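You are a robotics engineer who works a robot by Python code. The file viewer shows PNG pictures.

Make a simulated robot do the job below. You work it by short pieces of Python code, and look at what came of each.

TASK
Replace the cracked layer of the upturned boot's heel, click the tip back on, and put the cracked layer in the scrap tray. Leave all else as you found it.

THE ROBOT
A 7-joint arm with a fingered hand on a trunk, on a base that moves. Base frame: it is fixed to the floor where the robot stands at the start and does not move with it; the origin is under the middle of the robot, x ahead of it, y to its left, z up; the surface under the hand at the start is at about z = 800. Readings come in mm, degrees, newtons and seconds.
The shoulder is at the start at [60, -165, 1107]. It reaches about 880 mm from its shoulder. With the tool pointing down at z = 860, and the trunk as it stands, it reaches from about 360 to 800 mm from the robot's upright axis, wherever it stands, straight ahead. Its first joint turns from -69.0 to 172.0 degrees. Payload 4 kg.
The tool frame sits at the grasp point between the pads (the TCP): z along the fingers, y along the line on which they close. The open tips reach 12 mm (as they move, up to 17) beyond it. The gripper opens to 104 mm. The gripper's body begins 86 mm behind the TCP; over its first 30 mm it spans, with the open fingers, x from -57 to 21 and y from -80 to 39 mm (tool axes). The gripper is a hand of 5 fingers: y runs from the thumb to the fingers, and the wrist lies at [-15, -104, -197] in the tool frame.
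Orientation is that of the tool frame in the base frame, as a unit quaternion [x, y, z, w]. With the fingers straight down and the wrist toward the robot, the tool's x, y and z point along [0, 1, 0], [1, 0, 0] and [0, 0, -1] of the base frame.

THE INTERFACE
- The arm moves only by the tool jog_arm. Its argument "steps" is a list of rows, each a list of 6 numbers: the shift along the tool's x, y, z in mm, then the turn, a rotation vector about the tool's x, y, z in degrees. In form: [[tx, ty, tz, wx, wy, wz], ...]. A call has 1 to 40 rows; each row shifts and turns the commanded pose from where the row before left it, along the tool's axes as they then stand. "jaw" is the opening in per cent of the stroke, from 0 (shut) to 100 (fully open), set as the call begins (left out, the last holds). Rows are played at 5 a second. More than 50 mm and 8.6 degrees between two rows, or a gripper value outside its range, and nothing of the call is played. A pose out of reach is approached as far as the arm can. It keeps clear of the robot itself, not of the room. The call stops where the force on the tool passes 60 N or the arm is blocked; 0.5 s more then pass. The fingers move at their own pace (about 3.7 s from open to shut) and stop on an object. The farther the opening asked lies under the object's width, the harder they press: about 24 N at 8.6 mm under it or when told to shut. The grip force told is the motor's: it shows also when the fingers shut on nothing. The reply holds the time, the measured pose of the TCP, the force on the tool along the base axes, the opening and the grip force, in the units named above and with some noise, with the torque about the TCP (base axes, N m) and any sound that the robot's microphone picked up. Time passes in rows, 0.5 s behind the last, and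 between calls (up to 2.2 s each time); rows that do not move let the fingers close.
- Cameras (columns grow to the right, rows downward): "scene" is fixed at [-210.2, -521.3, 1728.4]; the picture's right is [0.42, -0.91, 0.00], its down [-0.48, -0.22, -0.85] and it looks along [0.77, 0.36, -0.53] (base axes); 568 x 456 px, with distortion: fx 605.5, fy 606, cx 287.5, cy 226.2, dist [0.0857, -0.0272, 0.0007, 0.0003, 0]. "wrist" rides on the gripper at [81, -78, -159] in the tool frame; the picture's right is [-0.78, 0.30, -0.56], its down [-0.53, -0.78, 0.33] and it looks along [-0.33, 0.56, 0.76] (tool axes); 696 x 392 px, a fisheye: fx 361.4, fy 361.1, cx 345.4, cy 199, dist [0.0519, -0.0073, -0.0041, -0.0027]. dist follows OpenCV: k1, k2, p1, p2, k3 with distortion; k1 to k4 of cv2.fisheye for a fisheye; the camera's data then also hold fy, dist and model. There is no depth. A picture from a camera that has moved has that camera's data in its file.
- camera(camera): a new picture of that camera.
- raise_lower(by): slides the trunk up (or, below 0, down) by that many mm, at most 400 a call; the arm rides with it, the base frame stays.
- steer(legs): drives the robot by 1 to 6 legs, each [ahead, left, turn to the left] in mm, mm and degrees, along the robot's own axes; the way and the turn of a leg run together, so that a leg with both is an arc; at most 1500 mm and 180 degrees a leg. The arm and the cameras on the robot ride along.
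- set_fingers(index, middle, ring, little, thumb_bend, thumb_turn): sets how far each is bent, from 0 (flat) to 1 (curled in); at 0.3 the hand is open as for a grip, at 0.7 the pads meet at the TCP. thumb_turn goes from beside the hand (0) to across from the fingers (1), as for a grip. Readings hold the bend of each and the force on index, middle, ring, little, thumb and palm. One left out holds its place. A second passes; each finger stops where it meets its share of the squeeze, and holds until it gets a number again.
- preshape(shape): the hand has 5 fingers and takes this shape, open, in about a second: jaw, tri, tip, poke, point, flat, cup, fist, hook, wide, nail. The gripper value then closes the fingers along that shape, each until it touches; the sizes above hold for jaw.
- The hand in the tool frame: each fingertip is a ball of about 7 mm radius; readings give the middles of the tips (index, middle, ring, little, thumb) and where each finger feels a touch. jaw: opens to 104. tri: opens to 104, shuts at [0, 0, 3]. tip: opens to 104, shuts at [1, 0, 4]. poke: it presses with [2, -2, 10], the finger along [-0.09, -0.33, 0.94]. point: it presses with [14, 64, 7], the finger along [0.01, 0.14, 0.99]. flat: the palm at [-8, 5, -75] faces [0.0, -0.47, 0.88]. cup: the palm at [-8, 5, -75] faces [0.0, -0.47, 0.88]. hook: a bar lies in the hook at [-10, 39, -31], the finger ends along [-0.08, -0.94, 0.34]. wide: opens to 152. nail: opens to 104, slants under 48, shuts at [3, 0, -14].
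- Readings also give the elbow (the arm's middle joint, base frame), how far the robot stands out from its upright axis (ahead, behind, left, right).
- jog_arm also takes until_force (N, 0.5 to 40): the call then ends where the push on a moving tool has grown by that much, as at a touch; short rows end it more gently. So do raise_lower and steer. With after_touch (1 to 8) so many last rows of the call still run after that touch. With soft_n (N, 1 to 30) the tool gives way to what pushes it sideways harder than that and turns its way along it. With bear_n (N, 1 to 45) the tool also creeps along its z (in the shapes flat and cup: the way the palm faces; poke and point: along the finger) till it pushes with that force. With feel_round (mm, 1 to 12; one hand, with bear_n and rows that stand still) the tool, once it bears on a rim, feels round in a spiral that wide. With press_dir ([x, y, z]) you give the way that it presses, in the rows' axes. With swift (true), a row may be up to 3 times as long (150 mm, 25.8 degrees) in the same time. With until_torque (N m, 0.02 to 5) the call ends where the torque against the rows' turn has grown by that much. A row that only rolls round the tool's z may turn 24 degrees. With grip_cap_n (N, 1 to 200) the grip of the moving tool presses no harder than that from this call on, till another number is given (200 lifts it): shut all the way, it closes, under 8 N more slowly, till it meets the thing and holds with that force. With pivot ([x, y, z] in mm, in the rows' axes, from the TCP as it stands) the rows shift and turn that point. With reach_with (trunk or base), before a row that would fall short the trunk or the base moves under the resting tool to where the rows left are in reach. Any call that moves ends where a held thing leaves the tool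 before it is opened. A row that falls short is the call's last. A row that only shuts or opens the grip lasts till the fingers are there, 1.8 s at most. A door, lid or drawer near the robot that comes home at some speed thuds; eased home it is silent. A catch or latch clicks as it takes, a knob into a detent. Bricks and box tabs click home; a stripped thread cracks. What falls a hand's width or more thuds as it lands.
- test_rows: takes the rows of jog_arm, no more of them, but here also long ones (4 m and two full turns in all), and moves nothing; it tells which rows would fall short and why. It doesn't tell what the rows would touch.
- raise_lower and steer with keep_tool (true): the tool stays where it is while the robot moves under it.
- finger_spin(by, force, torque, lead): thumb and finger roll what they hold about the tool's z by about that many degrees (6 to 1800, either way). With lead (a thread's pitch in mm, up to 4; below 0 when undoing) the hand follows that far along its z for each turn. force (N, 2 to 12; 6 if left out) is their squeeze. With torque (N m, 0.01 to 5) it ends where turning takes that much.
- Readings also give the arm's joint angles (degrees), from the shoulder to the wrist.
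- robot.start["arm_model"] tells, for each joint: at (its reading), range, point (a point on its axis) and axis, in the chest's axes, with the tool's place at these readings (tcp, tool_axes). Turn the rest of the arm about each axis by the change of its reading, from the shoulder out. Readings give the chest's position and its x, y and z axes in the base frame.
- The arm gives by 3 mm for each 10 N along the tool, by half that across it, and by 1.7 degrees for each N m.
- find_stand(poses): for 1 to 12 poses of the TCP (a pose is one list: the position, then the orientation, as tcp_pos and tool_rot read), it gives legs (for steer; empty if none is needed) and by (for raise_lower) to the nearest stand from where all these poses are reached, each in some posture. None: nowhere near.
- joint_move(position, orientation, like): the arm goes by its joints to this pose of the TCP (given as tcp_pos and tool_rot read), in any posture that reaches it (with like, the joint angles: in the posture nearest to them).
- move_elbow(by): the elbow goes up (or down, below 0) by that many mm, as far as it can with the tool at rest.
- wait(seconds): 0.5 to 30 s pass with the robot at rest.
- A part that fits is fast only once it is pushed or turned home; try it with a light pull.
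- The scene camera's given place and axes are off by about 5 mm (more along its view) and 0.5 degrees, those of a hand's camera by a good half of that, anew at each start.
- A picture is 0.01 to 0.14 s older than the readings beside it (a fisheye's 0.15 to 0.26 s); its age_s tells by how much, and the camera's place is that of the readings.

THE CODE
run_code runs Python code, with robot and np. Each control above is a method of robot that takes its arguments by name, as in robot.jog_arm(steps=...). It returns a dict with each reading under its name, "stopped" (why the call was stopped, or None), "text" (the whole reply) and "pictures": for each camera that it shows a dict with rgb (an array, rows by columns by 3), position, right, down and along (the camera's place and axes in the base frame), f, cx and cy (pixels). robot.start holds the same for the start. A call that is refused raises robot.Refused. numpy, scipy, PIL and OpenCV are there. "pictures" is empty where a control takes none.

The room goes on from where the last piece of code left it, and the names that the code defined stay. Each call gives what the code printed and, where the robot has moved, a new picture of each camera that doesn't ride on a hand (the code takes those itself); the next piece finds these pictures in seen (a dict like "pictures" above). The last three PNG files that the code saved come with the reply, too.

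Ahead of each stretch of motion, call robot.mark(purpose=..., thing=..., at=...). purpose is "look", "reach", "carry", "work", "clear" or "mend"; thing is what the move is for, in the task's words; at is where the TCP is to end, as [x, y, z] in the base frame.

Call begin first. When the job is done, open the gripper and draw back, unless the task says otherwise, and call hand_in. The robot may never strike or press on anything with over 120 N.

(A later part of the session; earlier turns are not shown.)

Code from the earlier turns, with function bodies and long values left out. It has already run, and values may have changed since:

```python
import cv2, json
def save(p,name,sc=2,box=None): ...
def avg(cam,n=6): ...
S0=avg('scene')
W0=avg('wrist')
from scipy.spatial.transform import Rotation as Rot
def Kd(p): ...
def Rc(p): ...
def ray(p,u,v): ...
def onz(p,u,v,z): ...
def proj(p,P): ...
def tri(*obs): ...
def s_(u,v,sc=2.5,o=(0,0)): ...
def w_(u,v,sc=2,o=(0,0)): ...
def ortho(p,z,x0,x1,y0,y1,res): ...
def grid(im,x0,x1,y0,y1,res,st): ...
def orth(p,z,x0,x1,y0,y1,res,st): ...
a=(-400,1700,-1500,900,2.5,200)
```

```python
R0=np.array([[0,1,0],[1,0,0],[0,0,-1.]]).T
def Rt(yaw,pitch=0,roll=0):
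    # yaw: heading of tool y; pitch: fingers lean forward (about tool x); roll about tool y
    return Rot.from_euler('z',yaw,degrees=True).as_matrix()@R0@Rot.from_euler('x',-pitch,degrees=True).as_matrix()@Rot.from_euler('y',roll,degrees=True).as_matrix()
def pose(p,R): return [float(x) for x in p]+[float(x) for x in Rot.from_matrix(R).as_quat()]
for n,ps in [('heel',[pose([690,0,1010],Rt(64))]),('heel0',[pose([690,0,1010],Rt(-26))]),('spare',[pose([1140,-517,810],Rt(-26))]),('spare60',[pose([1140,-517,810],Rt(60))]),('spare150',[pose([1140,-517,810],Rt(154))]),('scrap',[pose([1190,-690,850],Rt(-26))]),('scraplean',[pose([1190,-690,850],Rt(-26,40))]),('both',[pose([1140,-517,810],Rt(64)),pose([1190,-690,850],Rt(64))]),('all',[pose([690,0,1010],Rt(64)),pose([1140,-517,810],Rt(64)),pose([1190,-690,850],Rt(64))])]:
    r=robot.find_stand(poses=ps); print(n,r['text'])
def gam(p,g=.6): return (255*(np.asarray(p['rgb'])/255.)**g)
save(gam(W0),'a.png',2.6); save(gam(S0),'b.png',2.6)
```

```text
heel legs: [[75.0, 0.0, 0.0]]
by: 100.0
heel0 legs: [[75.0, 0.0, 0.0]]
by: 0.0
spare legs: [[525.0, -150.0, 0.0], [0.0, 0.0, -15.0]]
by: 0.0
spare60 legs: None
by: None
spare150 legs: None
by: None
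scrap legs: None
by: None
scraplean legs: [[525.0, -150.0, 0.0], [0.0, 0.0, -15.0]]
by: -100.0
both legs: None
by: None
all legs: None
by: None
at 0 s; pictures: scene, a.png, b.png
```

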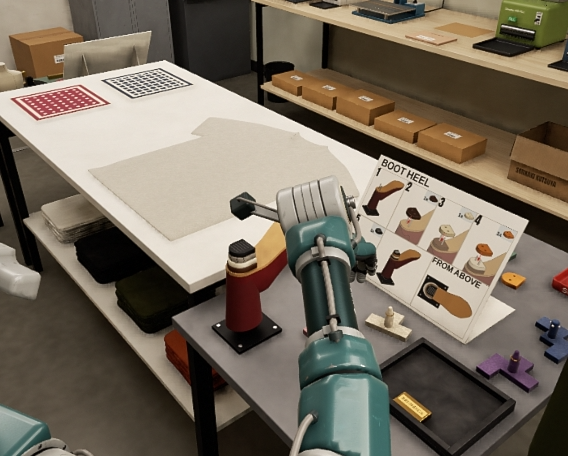

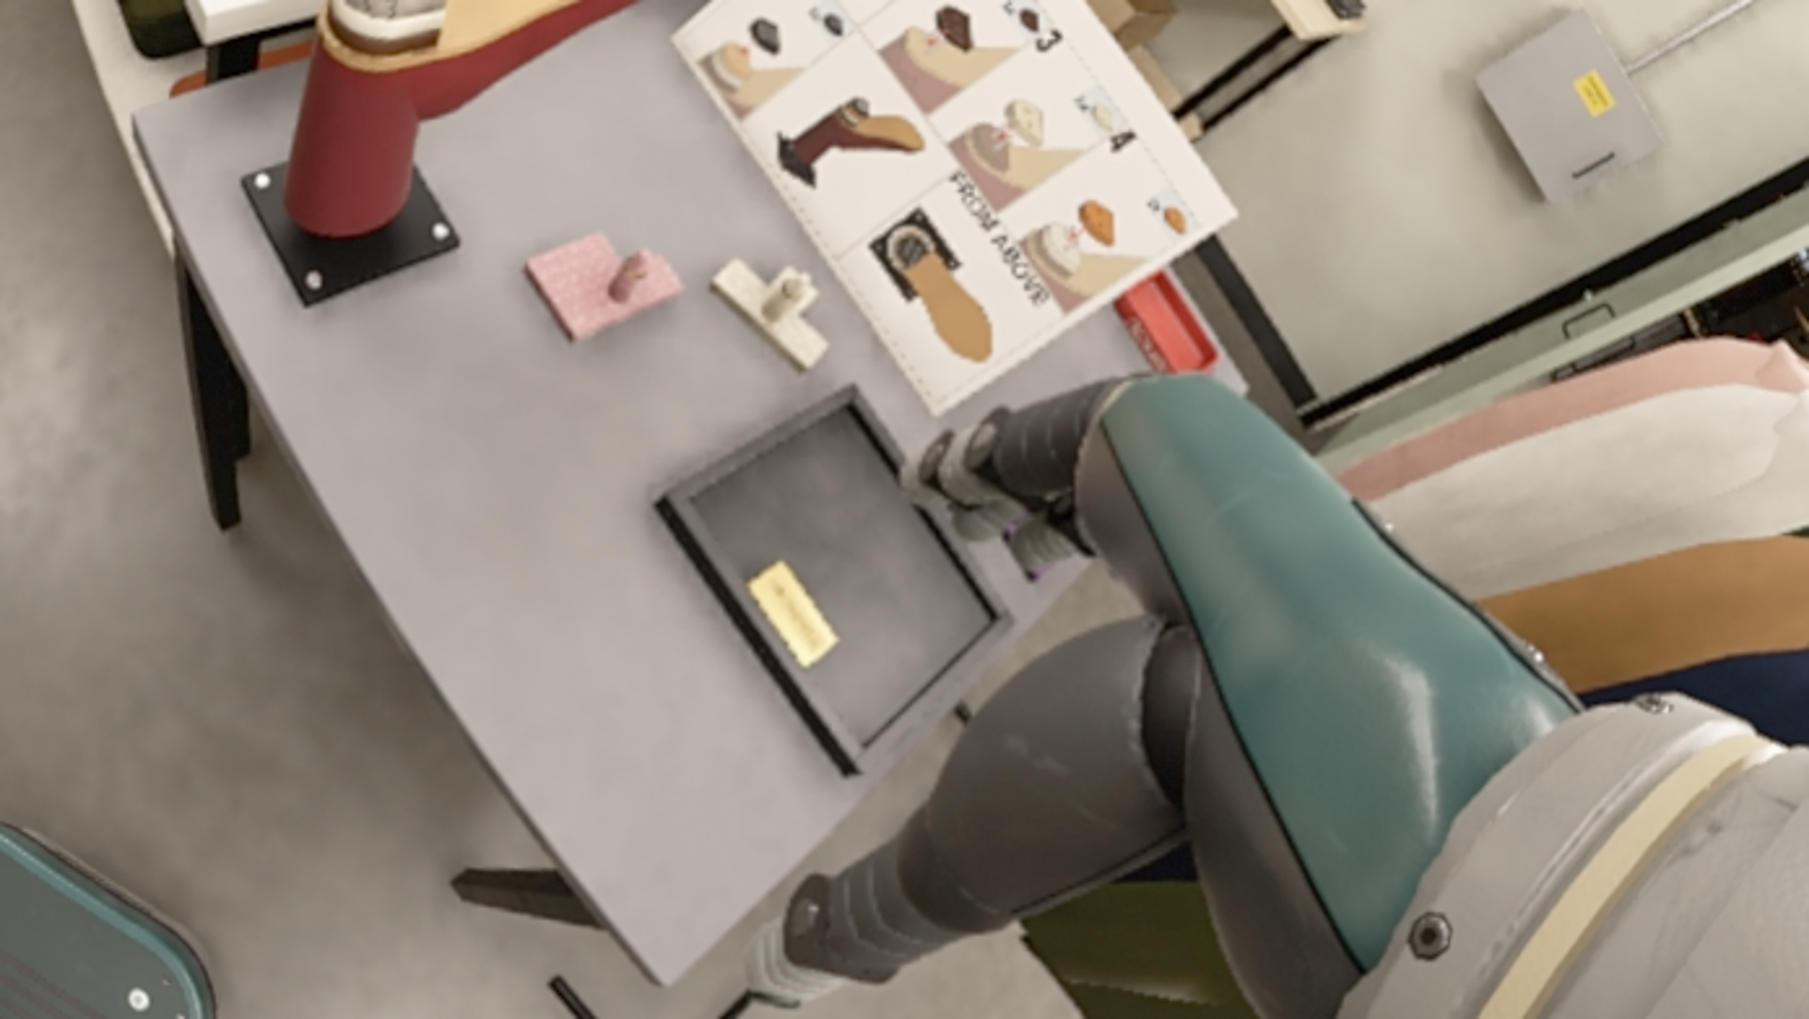

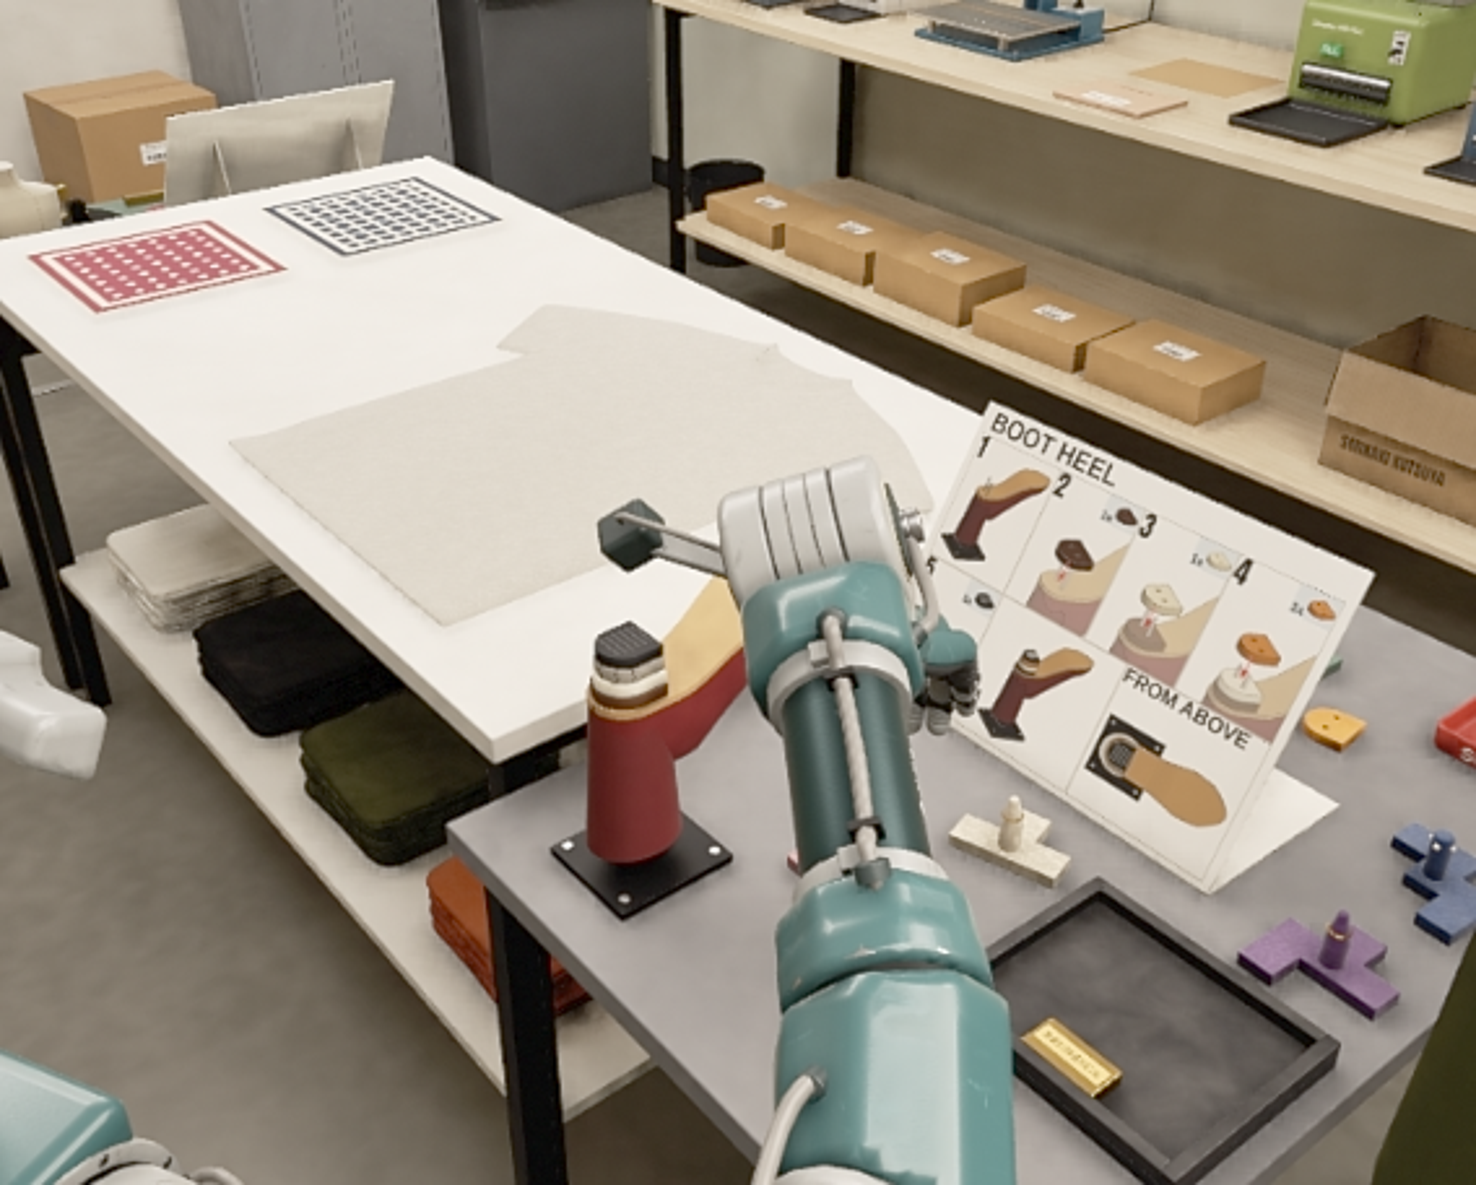

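```python
TH=np.radians(-26.5); U=np.array([np.cos(TH),np.sin(TH),0]); V=np.array([-np.sin(TH),np.cos(TH),0]); Z=np.array([0,0,1.])
def uv(P): return np.array([P@U,P@V,P[2]])
def xy(u,v,z=0): return u*U+v*V+z*Z
for n,a,z in [('skirt1',(1195,255),0),('skirt2',(1297,408),0),('door bottom',(1303,425),0),('green',(1320,455),0),('rackfoot1',(553,982),20),('rackfoot1b',(585,1015),20),('rackbar',(750,995),100),('rackfoot2',(958,707),20),('legL',(228,528),0),('legR',(457,885),0),('bench shelf corner',(1200,132),250),('bench top corner',(1300,38),900),('bench top corner back',(1363,25),900)]:
    P=onz(*w_(*a,sc=2.6),z); print(n,P,uv(P))
for n,a,z in [('bench top FL',(655,3),900),('bench top F',(1475,205),900),('shelf FL',(680,222),250),('shelf F',(1475,550),250),('shelf BL',(850,178),250),('skirt',(660,185),0),('cab',(565,208),0),('white NL',(492,740),850),('white far L',(430,157),850),('white far R',(980,410),850),('white near',(0,290),850),('white leg',(97,705),0),('wall left',(50,392),0)]:
    P=onz(*s_(*a,sc=2.6),z); print(n,P,uv(P))
for n,a in [('nearL',(104,85)),('nearR',(509,757)),('farR',(960,298)),('cardBR',(721,319)),('cardBL',(517,32))]: print(n,uv(onz(*w_(*a),800)))
print(uv(np.array([1140,-517,808])),uv(np.array([1200,-690,808])))
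save(gam(W0,.5),'a.png',5,(430,0,696,300))
save(gam(W0,.5),'b.png',5,(0,290,330,392))
```

```text
skirt1 [ 2852.64 -1446.48     0.  ] [3198.34  -21.66    0.  ]
skirt2 [ 2611.19 -1990.67     0.  ] [3225.07 -616.41    0.  ]
door bottom [ 2562.74 -2026.14     0.  ] [3197.55 -669.77    0.  ]
green [ 2507.07 -2125.       0.  ] [3191.83 -783.08    0.  ]
rackfoot1 [ 355.08 -567.98   20.  ] [ 571.2  -349.87   20.  ]
rackfoot1b [ 330.31 -628.04   20.  ] [ 575.83 -414.67   20.  ]
rackbar [ 443.04 -813.91  100.  ] [ 759.66 -530.71  100.  ]
rackfoot2 [ 1052.42 -1045.04    20.  ] [1408.14 -465.66   20.  ]
legL [680.52 124.84   0.  ] [553.32 415.37   0.  ]
legR [ 419.69 -395.83    0.  ] [ 552.21 -166.98    0.  ]
bench shelf corner [ 2997.56 -1179.81   250.  ] [3209.05  281.65  250.  ]
bench top corner [2144.8  -838.11  900.  ] [2293.42  206.95  900.  ]
bench top corner back [ 2728.71 -1112.12   900.  ] [2938.24  222.27  900.  ]
bench top FL [3275.77 1331.89  900.  ] [2337.31 2653.6   900.  ]
bench top F [2498.51 -527.22  900.  ] [2471.25  643.    900.  ]
shelf FL [3604.86 1449.9   250.  ] [2579.17 2906.05  250.  ]
shelf F [2604.2  -670.78  250.  ] [2629.89  561.68  250.  ]
shelf BL [4167.11 1163.02  250.  ] [3210.36 2900.18  250.  ]
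skirt [4560.01 2017.81   -0.  ] [3180.57 3840.48   -0.  ]
cab [4210.03 2192.6    -0.  ] [2789.36 3840.74   -0.  ]
white NL [730.39 169.44 850.  ] [578.05 477.53 850.  ]
white far L [2174.97 1224.48  850.  ] [1400.09 2066.3   850.  ]
white far R [1577.86  -22.4   850.  ] [1422.08  684.    850.  ]
white near [1352.44 1409.19  850.  ] [ 581.57 1864.59  850.  ]
white leg [1433.36 1548.65    0.  ] [ 591.76 2025.5     0.  ]
wall left [2406.12 2634.46    0.  ] [ 977.83 3431.28    0.  ]
nearL [528.61 457.11 800.  ]
nearR [ 527.76 -210.6   800.  ]
farR [1474.95 -204.18  800.  ]
cardBR [983.32 -23.01 800.  ]
cardBL [979.5  392.01 800.  ]
[1250.91   45.98  808.  ] [1381.8   -82.07  808.  ]
at 0 s; pictures: a.png, b.png
```

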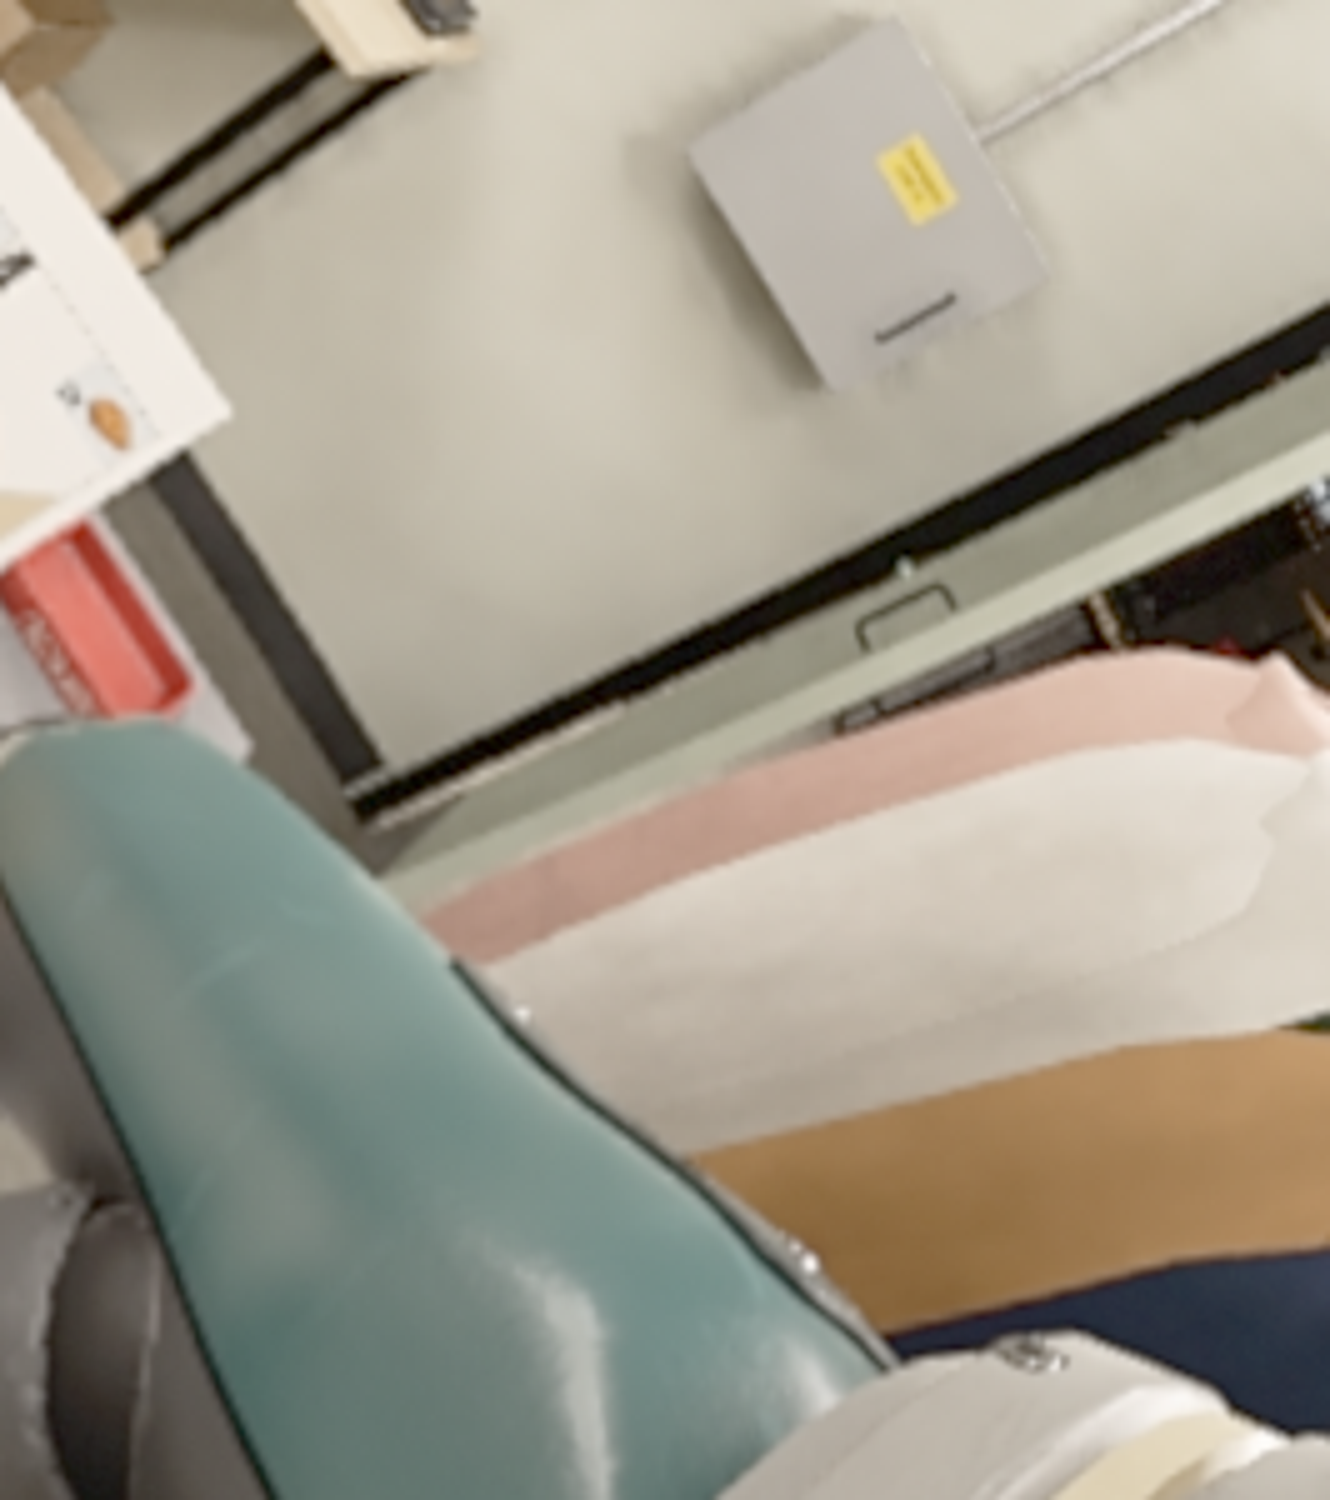

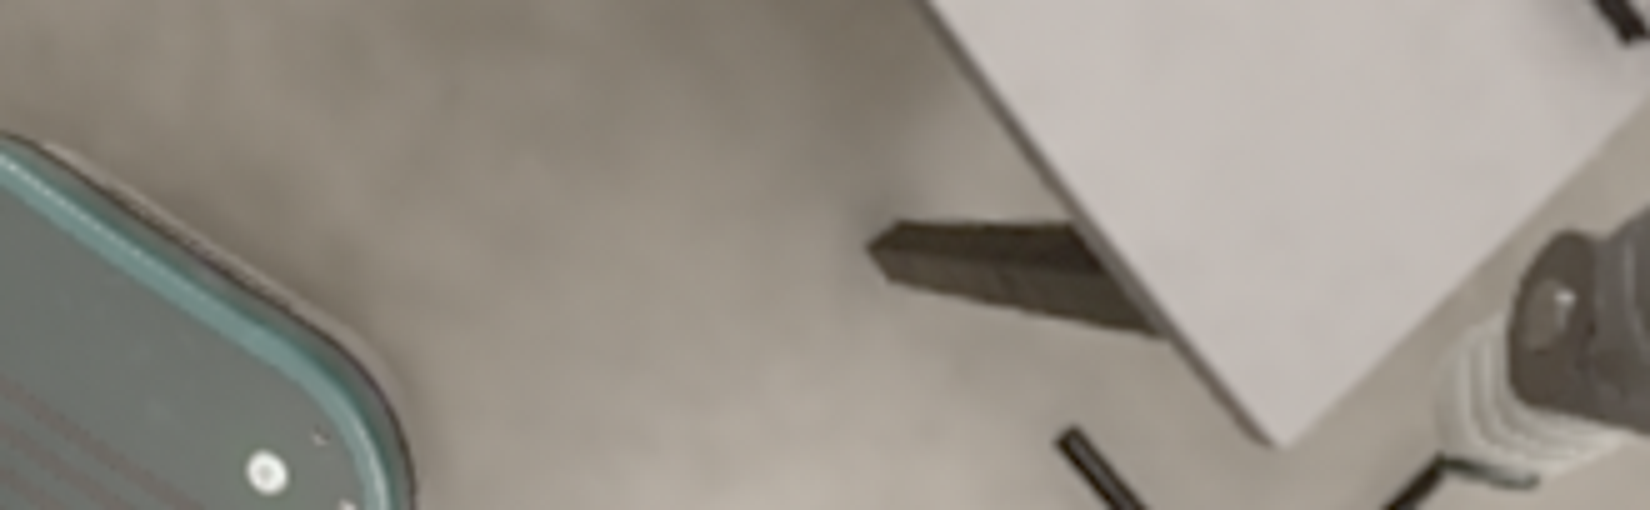

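```python
AM=robot.start['arm_model']
def fk(q):
    T=np.eye(4); pts=[]
    for i in range(7):
        a=np.array(AM['axis'][i]);a/=np.linalg.norm(a); p=np.array(AM['point'][i])
        pts.append(T[:3,:3]@p+T[:3,3])
        R=Rot.from_rotvec(a*np.radians(q[i]-AM['at'][i])).as_matrix()
        Ti=np.eye(4);Ti[:3,:3]=R;Ti[:3,3]=p-R@p; T=T@Ti
    return T[:3,:3]@np.array(AM['tcp'])+T[:3,3], T[:3,:3]@np.array(AM['tool_axes']).T, np.array(pts)
last=robot.start
def cur(r=None):
    r=r or last
    return np.array(r['tcp_pos'],float),Rot.from_quat(r['tool_rot']).as_matrix()
def rows_for(wps,p=None,R=None,step=30,ang=6,smooth=True):
    # wps: list of (pos,R); corner-rounded path, eased at both ends
    if p is None: p,R=cur()
    P=[np.array(p,float)]+[np.array(w[0],float) for w in wps]; Rs=[R]+[w[1] for w in wps]
    L=[max(np.linalg.norm(P[i+1]-P[i])/step,np.degrees(Rot.from_matrix(Rs[i].T@Rs[i+1]).magnitude())/ang,1e-6) for i in range(len(wps))]
    c=np.r_[0,np.cumsum(L)]; n=int(np.ceil(c[-1]))
    wgt=np.ones(n)
    if smooth and n>=3: wgt=np.r_[.35,.7,np.ones(n-2),.7,.35]
    ts=np.cumsum(wgt)/wgt.sum()*c[-1]
    rows=[];pp,RR=P[0],R
    for t in ts:
        i=min(np.searchsorted(c,t,side='left')-1,len(L)-1); i=max(i,0); f=(t-c[i])/L[i]
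        pn=P[i]+(P[i+1]-P[i])*f; Rn=Rs[i]@Rot.from_rotvec(Rot.from_matrix(Rs[i].T@Rs[i+1]).as_rotvec()*f).as_matrix()
        rows.append([float(x) for x in np.r_[RR.T@(pn-pp),Rot.from_matrix(RR.T@Rn).as_rotvec(degrees=True)]]); pp,RR=pn,Rn
    return rows
def ypr(R):
    return Rot.from_matrix(R@R0.T).as_euler('ZYX',degrees=True)
def rep(r,full=False):
    global last; last=r; p,R=cur()
    if full: print(r['text'])
    else:
        print('t',r['time_s'],'stop',r['stopped'],'tcp',p,'F',r['wrist_force'],'w',r['width'],'gf',r['gripper_force'],'ff',r['finger forces'],'q',r['joint angles'],'elbow',r['elbow'])
        ex={k:v for k,v in r.items() if k not in robot.start}
        if ex: print('  extra',ex)
    print('  uv',uv(p),'ypr',ypr(R)); return r
def go(wps,step=30,ang=6,full=False,tail=0,**k):
    rows=rows_for(wps,step=step,ang=ang)+[[0]*6]*tail
    return rep(robot.jog_arm(steps=rows,**k),full)
c=robot.camera(camera='wrist'); print(c.keys()); print([robot.camera(camera='wrist')['pictures']['wrist']['position'] for i in range(3)])
for z in (990,1000,1010,1020): print(z,uv(onz(*s_(385,320,12,(210,220)),z)),[uv(onz(*s_(*a,12,(210,220)),z)) for a in((388,225),(543,325))])
print(uv(tri(s_(563,575,12,(210,220)),w_(683,183,10,(100,0)))[0]))
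for tgt in ([700,0,1100],[700,0,1005],[600,0,1005]):
    print(robot.test_rows(steps=rows_for([(np.array(tgt)*[1,1,0]+[0,0,1100],Rt(63.5)),(tgt,Rt(63.5))]))['text'])
```

```text
dict_keys(['stopped', 'text', 'taken', 'pictures'])
[array([ 353.2, -216.2, 1354.9]), array([ 353.2, -216.2, 1354.9]), array([ 353.2, -216.2, 1354.9])]
990 [652.28 357.57 990.  ] [array([670.82, 383.05, 990.  ]), array([673.7 , 338.29, 990.  ])]
1000 [ 644.05  345.14 1000.  ] [array([ 662.34,  370.27, 1000.  ]), array([ 665.17,  326.12, 1000.  ])]
1010 [ 635.82  332.71 1010.  ] [array([ 653.86,  357.5 , 1010.  ]), array([ 656.65,  313.95, 1010.  ])]
1020 [ 627.58  320.28 1020.  ] [array([ 645.37,  344.72, 1020.  ]), array([ 648.13,  301.78, 1020.  ])]
[650.89 292.49 971.78]
would fall short: row 12, 13, 14, 15, 16 (row 12: joint 1, 2 at its end (1 is at the shoulder); short by 6.0 mm and 1.0 degrees; another posture of the arm reaches the last pose; with reach_with the robot looks for a place from which the rows are in reach)
fingertips at the last pose, as now bent (base frame): [[719.0, 56.0, 1097.0], [735.0, 49.0, 1096.0], [750.0, 42.0, 1100.0], [763.0, 33.0, 1119.0], [672.0, -51.0, 1098.0]]
would fall short: row 12, 13, 14, 15 (row 12: joint 1, 2 at its end (1 is at the shoulder); short by 11.0 mm and 2.0 degrees; another posture of the arm reaches the last pose; with reach_with the robot looks for a place from which the rows are in reach)
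fingertips at the last pose, as now bent (base frame): [[719.0, 56.0, 1002.0], [735.0, 49.0, 1001.0], [750.0, 41.0, 1005.0], [763.0, 33.0, 1024.0], [672.0, -52.0, 1003.0]]
would fall short: row 13 (row 13: joint 1, 2 at its end (1 is at the shoulder); short by 23.0 mm and 4.0 degrees; another posture of the arm reaches the last pose; with reach_with the robot looks for a place from which the rows are in reach)
fingertips at the last pose, as now bent (base frame): [[619.0, 56.0, 1002.0], [635.0, 49.0, 1001.0], [650.0, 42.0, 1005.0], [662.0, 33.0, 1024.0], [572.0, -51.0, 1003.0]]
at 0 s; pictures: scene
```

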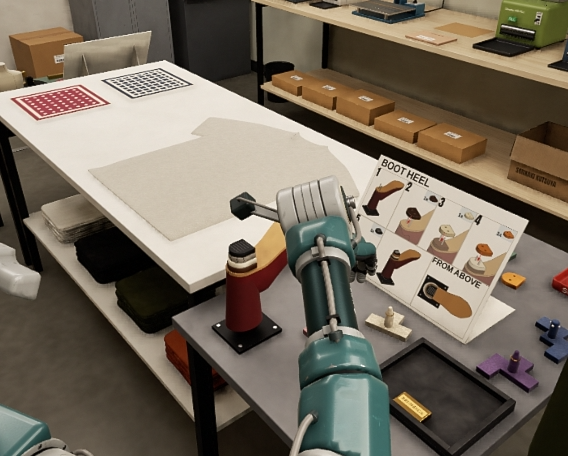

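```python
from scipy.optimize import least_squares
LO=np.array(AM['range'])[:,0];HI=np.array(AM['range'])[:,1]
AX=np.array(AM['axis']);AX=AX/np.linalg.norm(AX,axis=1)[:,None];PT=np.array(AM['point']);AT=np.array(AM['at'])
def rodr(a,t):
    K=np.array([[0,-a[2],a[1]],[a[2],0,-a[0]],[-a[1],a[0],0]]);return np.eye(3)+np.sin(t)*K+(1-np.cos(t))*K@K
def fkJ(q):
    R=np.eye(3);t=np.zeros(3);ps=[];ax=[]
    for i in range(7):
        ps.append(R@PT[i]+t);ax.append(R@AX[i]);Ri=rodr(AX[i],np.radians(q[i]-AT[i]));t=t+R@(PT[i]-Ri@PT[i]);R=R@Ri
    p=R@np.array(AM['tcp'])+t;ps=np.array(ps);ax=np.array(ax)
    return p,R@np.array(AM['tool_axes']).T,ps,np.vstack([np.cross(ax,p-ps).T/300,ax.T])
def ik(p,R,q0,it=60):
    q=np.array(q0,float)
    for k in range(it):
        pp,RR,ps,J=fkJ(q);e=np.r_[(p-pp)/300,Rot.from_matrix(R@RR.T).as_rotvec()]
        Jp=J.T@np.linalg.inv(J@J.T+1e-4*np.eye(6));g=np.exp(-(q-LO)/12)-np.exp(-(HI-q)/12)
        dq=np.degrees(Jp@e)+(np.eye(7)-Jp@J)@g*(10 if k<it-6 else 0)
        m=np.abs(dq).max(); q=np.clip(q+dq*min(1,12/max(m,1e-9)),LO,HI)
    pp,RR,ps,J=fkJ(q)
    return q,np.linalg.norm(p-pp)+300*Rot.from_matrix(R@RR.T).magnitude(),min((q-LO).min(),(HI-q).min()),ps
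def Rz(a): return Rot.from_euler('z',a,degrees=True).as_matrix()
def ikw(p,R,base,h,q0=AT):
    B=Rz(base[2]);o=np.array([base[0],base[1],h]);q,e,m,ps=ik(B.T@(np.array(p)-o),B.T@R,q0);return q,e,m,ps@B.T+o
for base in ([100,0,0],[150,50,0],[200,100,0],[200,200,0],[280,200,0],[150,50,15]):
  for h in (1107,1200,1300):
    out=[]
    for p in (xy(630,315,1080),xy(630,315,1005),xy(620,140,810)):
        q,e,m,ps=ikw(p,Rt(63.5),base,h); out.append((round(e),round(m)))
        if p[2]==1005: qq=q; el=ps[3]
    print(base,h,out,qq.round(),el.round(),q.round(),ps[3].round())
```

```text
[100, 0, 0] 1107 [(56, 0), (45, 0), (0, 2)] [-63. 147.  64.  82. 130. -47. -25.] [ 426. -331. 1233.] [-64. 132.  34. 102. 141. -22. -54.] [ 378. -405. 1199.]
[100, 0, 0] 1200 [(45, 0), (73, 0), (156, 0)] [-66. 147.  55.  85. 131. -35. -29.] [ 432. -332. 1311.] [-66. 136.  33.  97. 155. -13. -73.] [ 395. -390. 1289.]
[100, 0, 0] 1300 [(94, 0), (176, 0), (284, 0)] [-66. 147.  46.  85. 139. -22. -38.] [ 432. -334. 1408.] [-66. 147.  18.  90.  66.  18.  25.] [ 430. -341. 1401.]
[150, 50, 0] 1107 [(0, 6), (0, 6), (0, 10)] [-55. 141.  56.  96. 131. -44. -25.] [ 439. -314. 1257.] [-56. 121.  26. 110. 136. -24. -57.] [ 371. -397. 1198.]
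[150, 50, 0] 1200 [(0, 6), (0, 4), (94, 0)] [-61. 143.  48.  98. 131. -31. -29.] [ 459. -304. 1328.] [-66. 126.  28. 103. 153. -14. -79.] [ 405. -381. 1270.]
[150, 50, 0] 1300 [(0, 3), (45, 0), (350, 0)] [-66. 147.  41.  96. 137. -18. -39.] [ 482. -285. 1406.] [-66. 124.  35. 101. 159.  -8. -92.] [ 399. -386. 1368.]
[200, 100, 0] 1107 [(0, 17), (0, 17), (0, 29)] [-47. 130.  50. 107. 130. -44. -26.] [ 436. -310. 1257.] [  6.  69. -10. 115.  93. -65. -41.] [ 290. -379.  988.]
[200, 100, 0] 1200 [(0, 16), (0, 13), (0, 37)] [-53. 133.  41. 109. 128. -30. -30.] [ 460. -301. 1335.] [  1.  61. -15. 107.  86. -61. -49.] [ 282. -356. 1032.]
[200, 100, 0] 1300 [(0, 11), (0, 3), (0, 49)] [-63. 138.  35. 107. 131. -16. -38.] [ 499. -279. 1404.] [  3.  54. -24.  95.  84. -53. -60.] [ 287. -333. 1097.]
[200, 200, 0] 1107 [(0, 26), (0, 24), (0, 38)] [-42. 120.  43. 102. 135. -53. -41.] [ 389. -249. 1234.] [ -5.  66.   9. 102.  98. -77. -58.] [ 266. -274.  972.]
[200, 200, 0] 1200 [(0, 23), (0, 18), (0, 42)] [-48. 121.  35. 105. 135. -39. -49.] [ 408. -246. 1313.] [ -5.  57.   3.  95.  91. -73. -66.] [ 264. -248. 1018.]
[200, 200, 0] 1300 [(0, 15), (0, 5), (0, 48)] [-61. 125.  31. 102. 143. -26. -61.] [ 446. -232. 1387.] [ -1.  50.  -6.  82.  87. -67. -77.] [ 273. -221. 1080.]
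[280, 200, 0] 1107 [(0, 31), (0, 25), (0, 30)] [-25. 109.  33. 119. 127. -55. -32.] [ 406. -279. 1211.] [-28.  56.  34. 114.  96. -84. -58.] [ 270. -251.  943.]
[280, 200, 0] 1200 [(0, 25), (0, 23), (0, 36)] [-33. 110.  24. 121. 122. -40. -37.] [ 421. -278. 1295.] [-25.  49.  24. 107.  87. -79. -68.] [ 265. -223.  996.]
[280, 200, 0] 1300 [(0, 23), (0, 17), (0, 43)] [-49. 117.  19. 118. 125. -22. -48.] [ 470. -262. 1392.] [-20.  43.  14.  94.  82. -72. -79.] [ 273. -198. 1064.]
[150, 50, 15] 1107 [(0, 24), (0, 25), (0, 28)] [-40. 122.  41. 105. 125. -45. -20.] [ 450. -327. 1246.] [-15.  59.  19. 116.  85. -73. -36.] [ 299. -383.  940.]
[150, 50, 15] 1200 [(0, 25), (0, 20), (0, 36)] [-46. 124.  32. 108. 123. -30. -23.] [ 470. -316. 1327.] [-17.  56.   9. 108.  81. -63. -44.] [ 287. -373. 1014.]
[150, 50, 15] 1300 [(0, 17), (0, 8), (0, 49)] [-58. 129.  27. 105. 128. -15. -32.] [ 507. -287. 1403.] [  8.  73. -46.  95. 102. -28. -55.] [ 361. -392. 1189.]
at 0 s; pictures: none, as the robot has not moved
```

```python
robot.mark(purpose='reach',thing='heel tip',at=[703,2,1010])
rep(robot.steer(legs=[[205,170,0]]),True)
W1=avg('wrist'); S1=avg('scene'); r1=last
save(W1,'a.png',2); save(S1,'b.png',2)
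```

```text
time_s: 2.4
tcp_pos: [637.3, -126.4, 1195.9]
tool_rot: [0.708, 0.706, 0.0, -0.002]
wrist_force: [-0.6, 0.9, -0.2]
ft_torque: [0.01, 0.0, -0.01]
width: 103.5
gripper_force: 0.0
shape: jaw
bend: [0.3, 0.3, 0.3, 0.3, 0.3, 0.97]
finger forces: [0.1, 0.0, 0.1, 0.1, 0.0, 0.1]
fingertips: [[5.6, 57.6, 3.0], [-11.7, 58.9, 4.4], [-28.1, 59.1, 0.9], [-42.6, 56.7, -19.7], [0.0, -60.0, 2.0]]
joint angles: [7.8, 123.2, 23.3, 109.1, 114.8, -72.2, 30.2]
elbow: [256.3, -272.3, 1304.7]
trunk travel left (down, up): [-602.0, 308.0]
robot x, y, heading: [207.8, 172.6, -0.0]
stands out: [507.0, 240.0, 240.0, 529.0]
chest position: [206.9, 167.8, 1106.8]
chest axes: [[1.0, -0.0017, -0.0013], [0.0017, 1.0, 0.0031], [0.0013, -0.0031, 1.0]]
  uv [ 626.74  171.24 1195.9 ] ypr [-0.16  0.16  0.16]
at 2 s; pictures: scene, a.png, b.png
```

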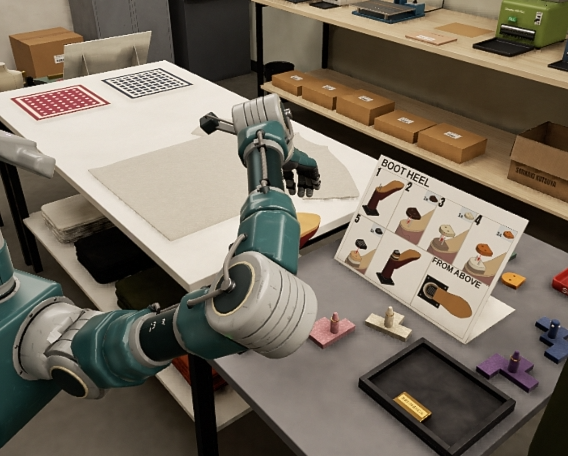

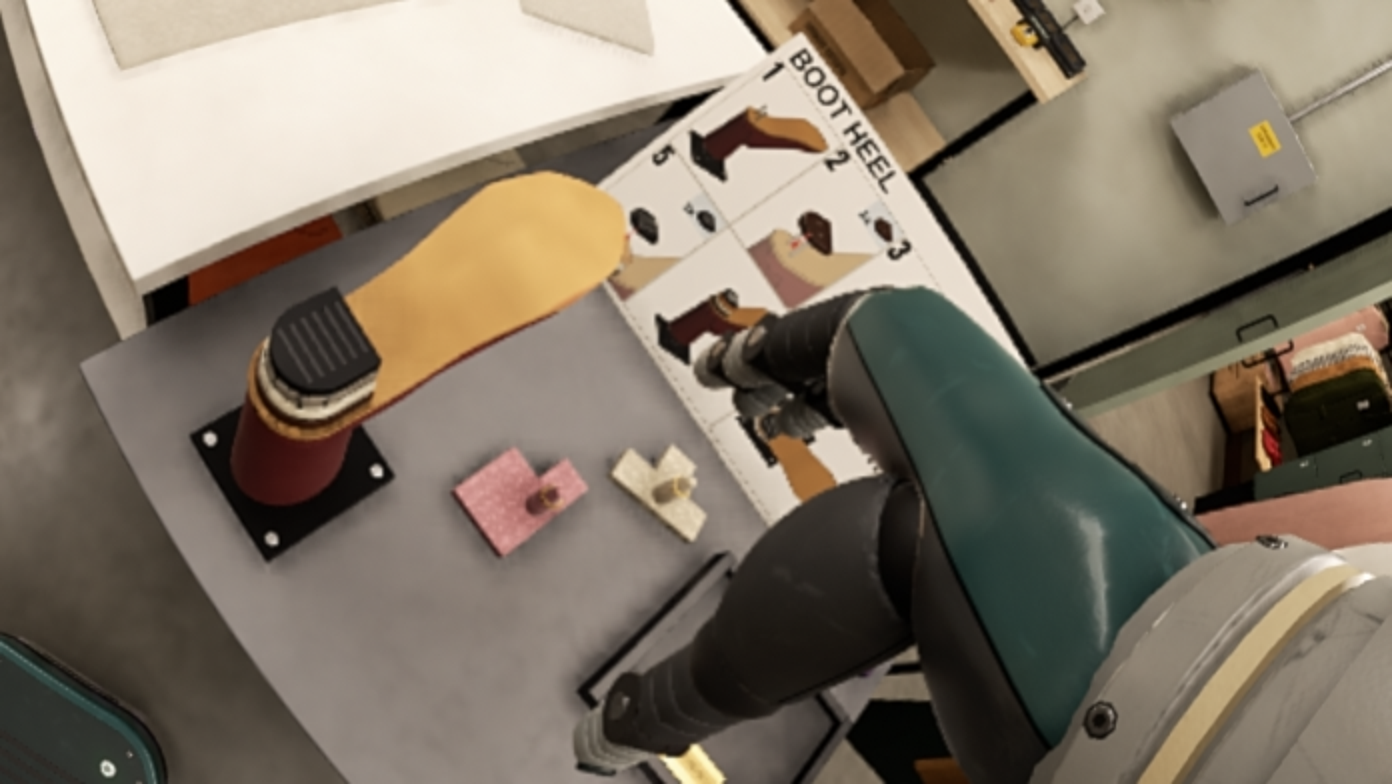

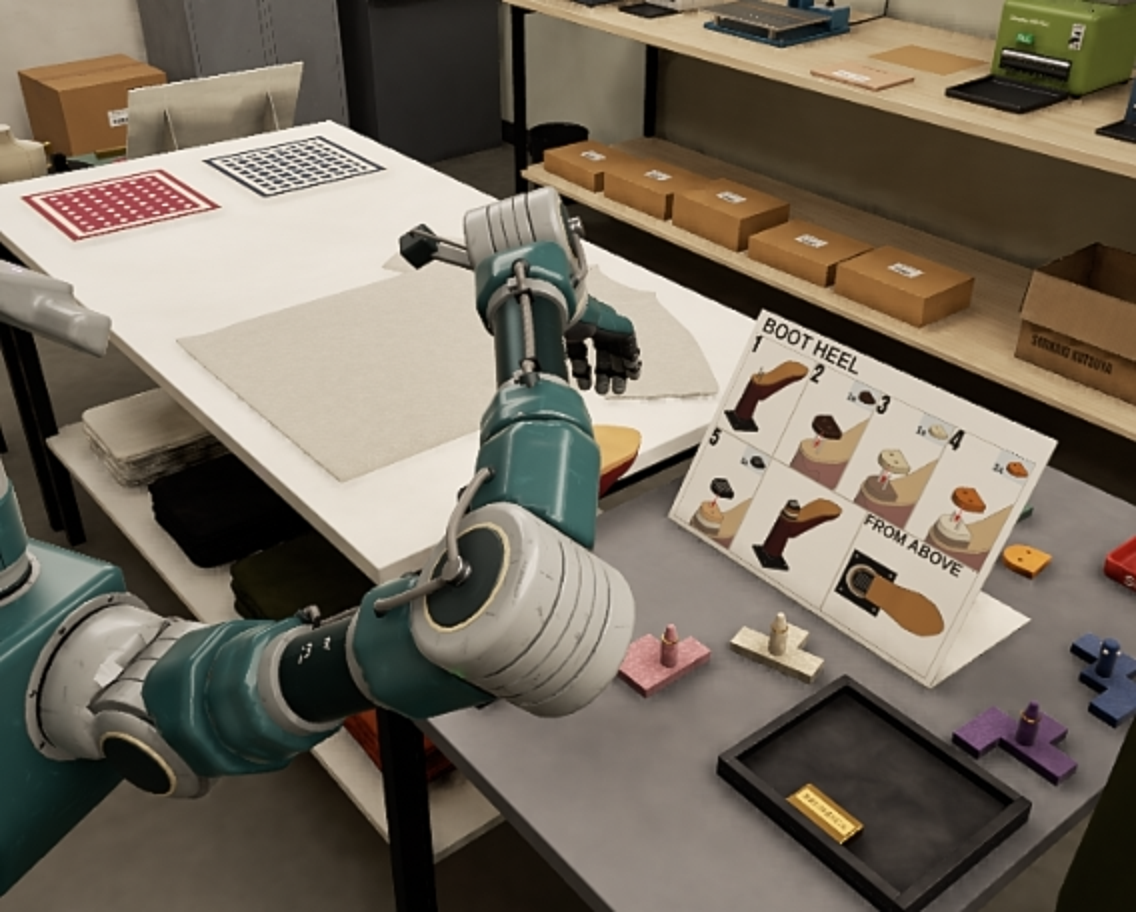

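```python
def blob(p,u,v,r=5,dark=False):
    g=np.asarray(p['rgb']).mean(2)
    for _ in range(3):
        x0,y0=int(round(u)),int(round(v)); yy,xx=np.mgrid[y0-r:y0+r+1,x0-r:x0+r+1]; a=g[yy,xx]
        if dark:a=-a
        m=np.hypot(xx-u,yy-v)<=r; lo,hi=a[m].min(),a[m].max(); w=np.clip((a-lo)/(hi-lo)-.3,0,.3)*m
        u,v=(w*xx).sum()/w.sum(),(w*yy).sum()/w.sum()
    return p,u,v
def px(p,u,v,sc=2,o=(0,0)): return (p,(u+.5)/sc-.5+o[0],(v+.5)/sc-.5+o[1])
for a,b in [((202,139),(210,439)),((241,216),(272,539)),((339,178),(377,470))]:
    X,e=tri(blob(*px(W0,*a),4),blob(*px(W1,*b),5)); print(uv(X),e)
for n,a,b in [('cardBL',(517,32),(568,228)),('corner',(104,85),(81,364)),('tray',(657,296),(722,552)),('tray2',(503,382),(578,687))]:
    X,e=tri(px(W0,*a),px(W1,*b)); print(n,uv(X),e)
print('cardTL',uv(tri(px(S1,762,310),px(W1,803,32))[0]))
save(W1,'a.png',12,(115,135,205,230))
```

```text
[587.73 357.64 806.36] [1.0, 1.0]
[588.52 271.93 803.73] [1.1, 1.1]
[684.42 272.45 804.98] [1.2, 1.2]
cardBL [965.16 379.7  816.18] [1.6, 1.6]
corner [528.1  459.44 798.04] [1.1, 1.1]
tray [914.84  34.8  802.88] [4.9, 4.9]
tray2 [718.21  37.26 795.08] [1.3, 1.3]
cardTL [1115.49  393.51 1060.94]
at 2 s; pictures: a.png
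```

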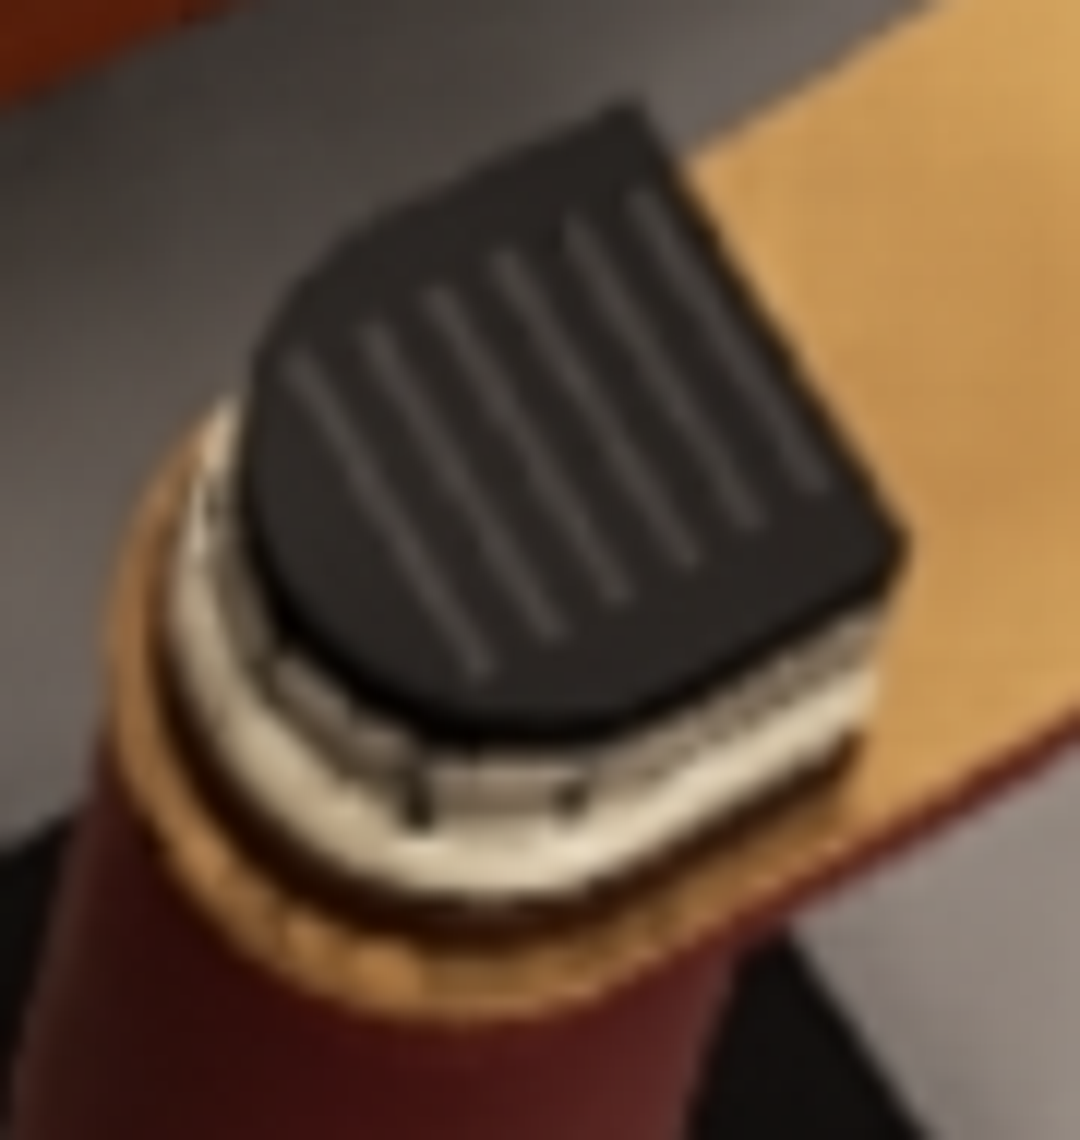

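```python
for a,b in [((388,225),(635,95)),((543,325),(912,540))]:
    X,e=tri(px(S0,*a,12,(210,220)),px(W1,*b,12,(115,135))); print(uv(X),e)
X,e=tri(px(W0,683,183,10,(100,0)),px(W1,853,775,12,(115,135))); print(uv(X),e)
wp=[(xy(630,315,1075),Rt(63.5))]
t=robot.test_rows(steps=rows_for(wp+[(xy(630,315,1005),Rt(63.5))])); print(t['text'])
if 'fall short' not in t['text'].split('\n')[0] or 'none' in t['text'].split('\n')[0]:
    rep(robot.preshape(shape='tri')); print(last['fingertips'],last['bend'])
    go(wp,jaw=62,full=True)
    W2=avg('wrist'); r2=last; save(W2,'a.png',2)
```

```text
[ 646.9   339.74 1023.18] [4.1, 4.1]
[ 646.45  293.7  1026.31] [3.4, 3.4]
[653.8  288.41 974.25] [0.8, 0.8]
every row is in reach
fingertips at the last pose, as now bent (base frame): [[723.0, 57.0, 1001.0], [739.0, 51.0, 1000.0], [754.0, 43.0, 1004.0], [767.0, 35.0, 1023.0], [677.0, -50.0, 1002.0]]
t 3.3 stop None tcp [ 637.  -126.6 1195.9] F [0.1, -0.3, -0.1] w 102.1 gf 0.1 ff [0.0, 0.0, 0.0, 0.1, 0.0, 0.0] q [7.9, 123.1, 23.3, 109.2, 114.8, -72.3, 30.2] elbow [258.3, -274.7, 1300.6]
  uv [ 626.56  170.93 1195.9 ] ypr [-0.16  0.    0.16]
[[9.5, 58.1, 3.3], [-8.8, 59.0, 4.4], [-25.1, -6.8, -52.5], [-36.1, -9.2, -56.0], [0.0, -60.0, 2.0]] [0.31, 0.3, 0.93, 0.92, 0.3, 0.97]
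time_s: 7.1
tcp_pos: [703.3, 1.8, 1074.0]
tool_rot: [0.228, 0.974, -0.001, -0.004]
wrist_force: [0.0, -0.2, 0.4]
ft_torque: [-0.04, 0.0, -0.01]
width: 65.0
gripper_force: 0.0
shape: tri
bend: [0.45, 0.45, 0.95, 0.96, 0.45, 0.99]
finger forces: [0.0, 0.0, 0.1, 0.0, 0.1, 0.1]
fingertips: [[8.8, 38.5, 3.8], [-9.0, 38.7, 4.4], [-25.4, -6.5, -55.6], [-35.6, -9.1, -62.2], [-0.1, -40.8, 3.2]]
joint angles: [-35.0, 125.3, 46.1, 101.9, 138.7, -57.7, -34.6]
elbow: [397.3, -267.8, 1270.0]
joints allow a turn about the tool's z of: [140.0, -90.0]
trunk travel left (down, up): [-602.0, 308.0]
robot x, y, heading: [208.1, 172.8, -0.0]
stands out: [563.0, 240.0, 240.0, 518.0]
chest position: [208.8, 168.6, 1107.4]
chest axes: [[1.0, -0.0019, -0.0021], [0.0019, 1.0, 0.0031], [0.0021, -0.0031, 1.0]]
  uv [ 628.6   315.42 1074.  ] ypr [63.65  0.22  0.42]
at 7 s; pictures: scene, a.png
```

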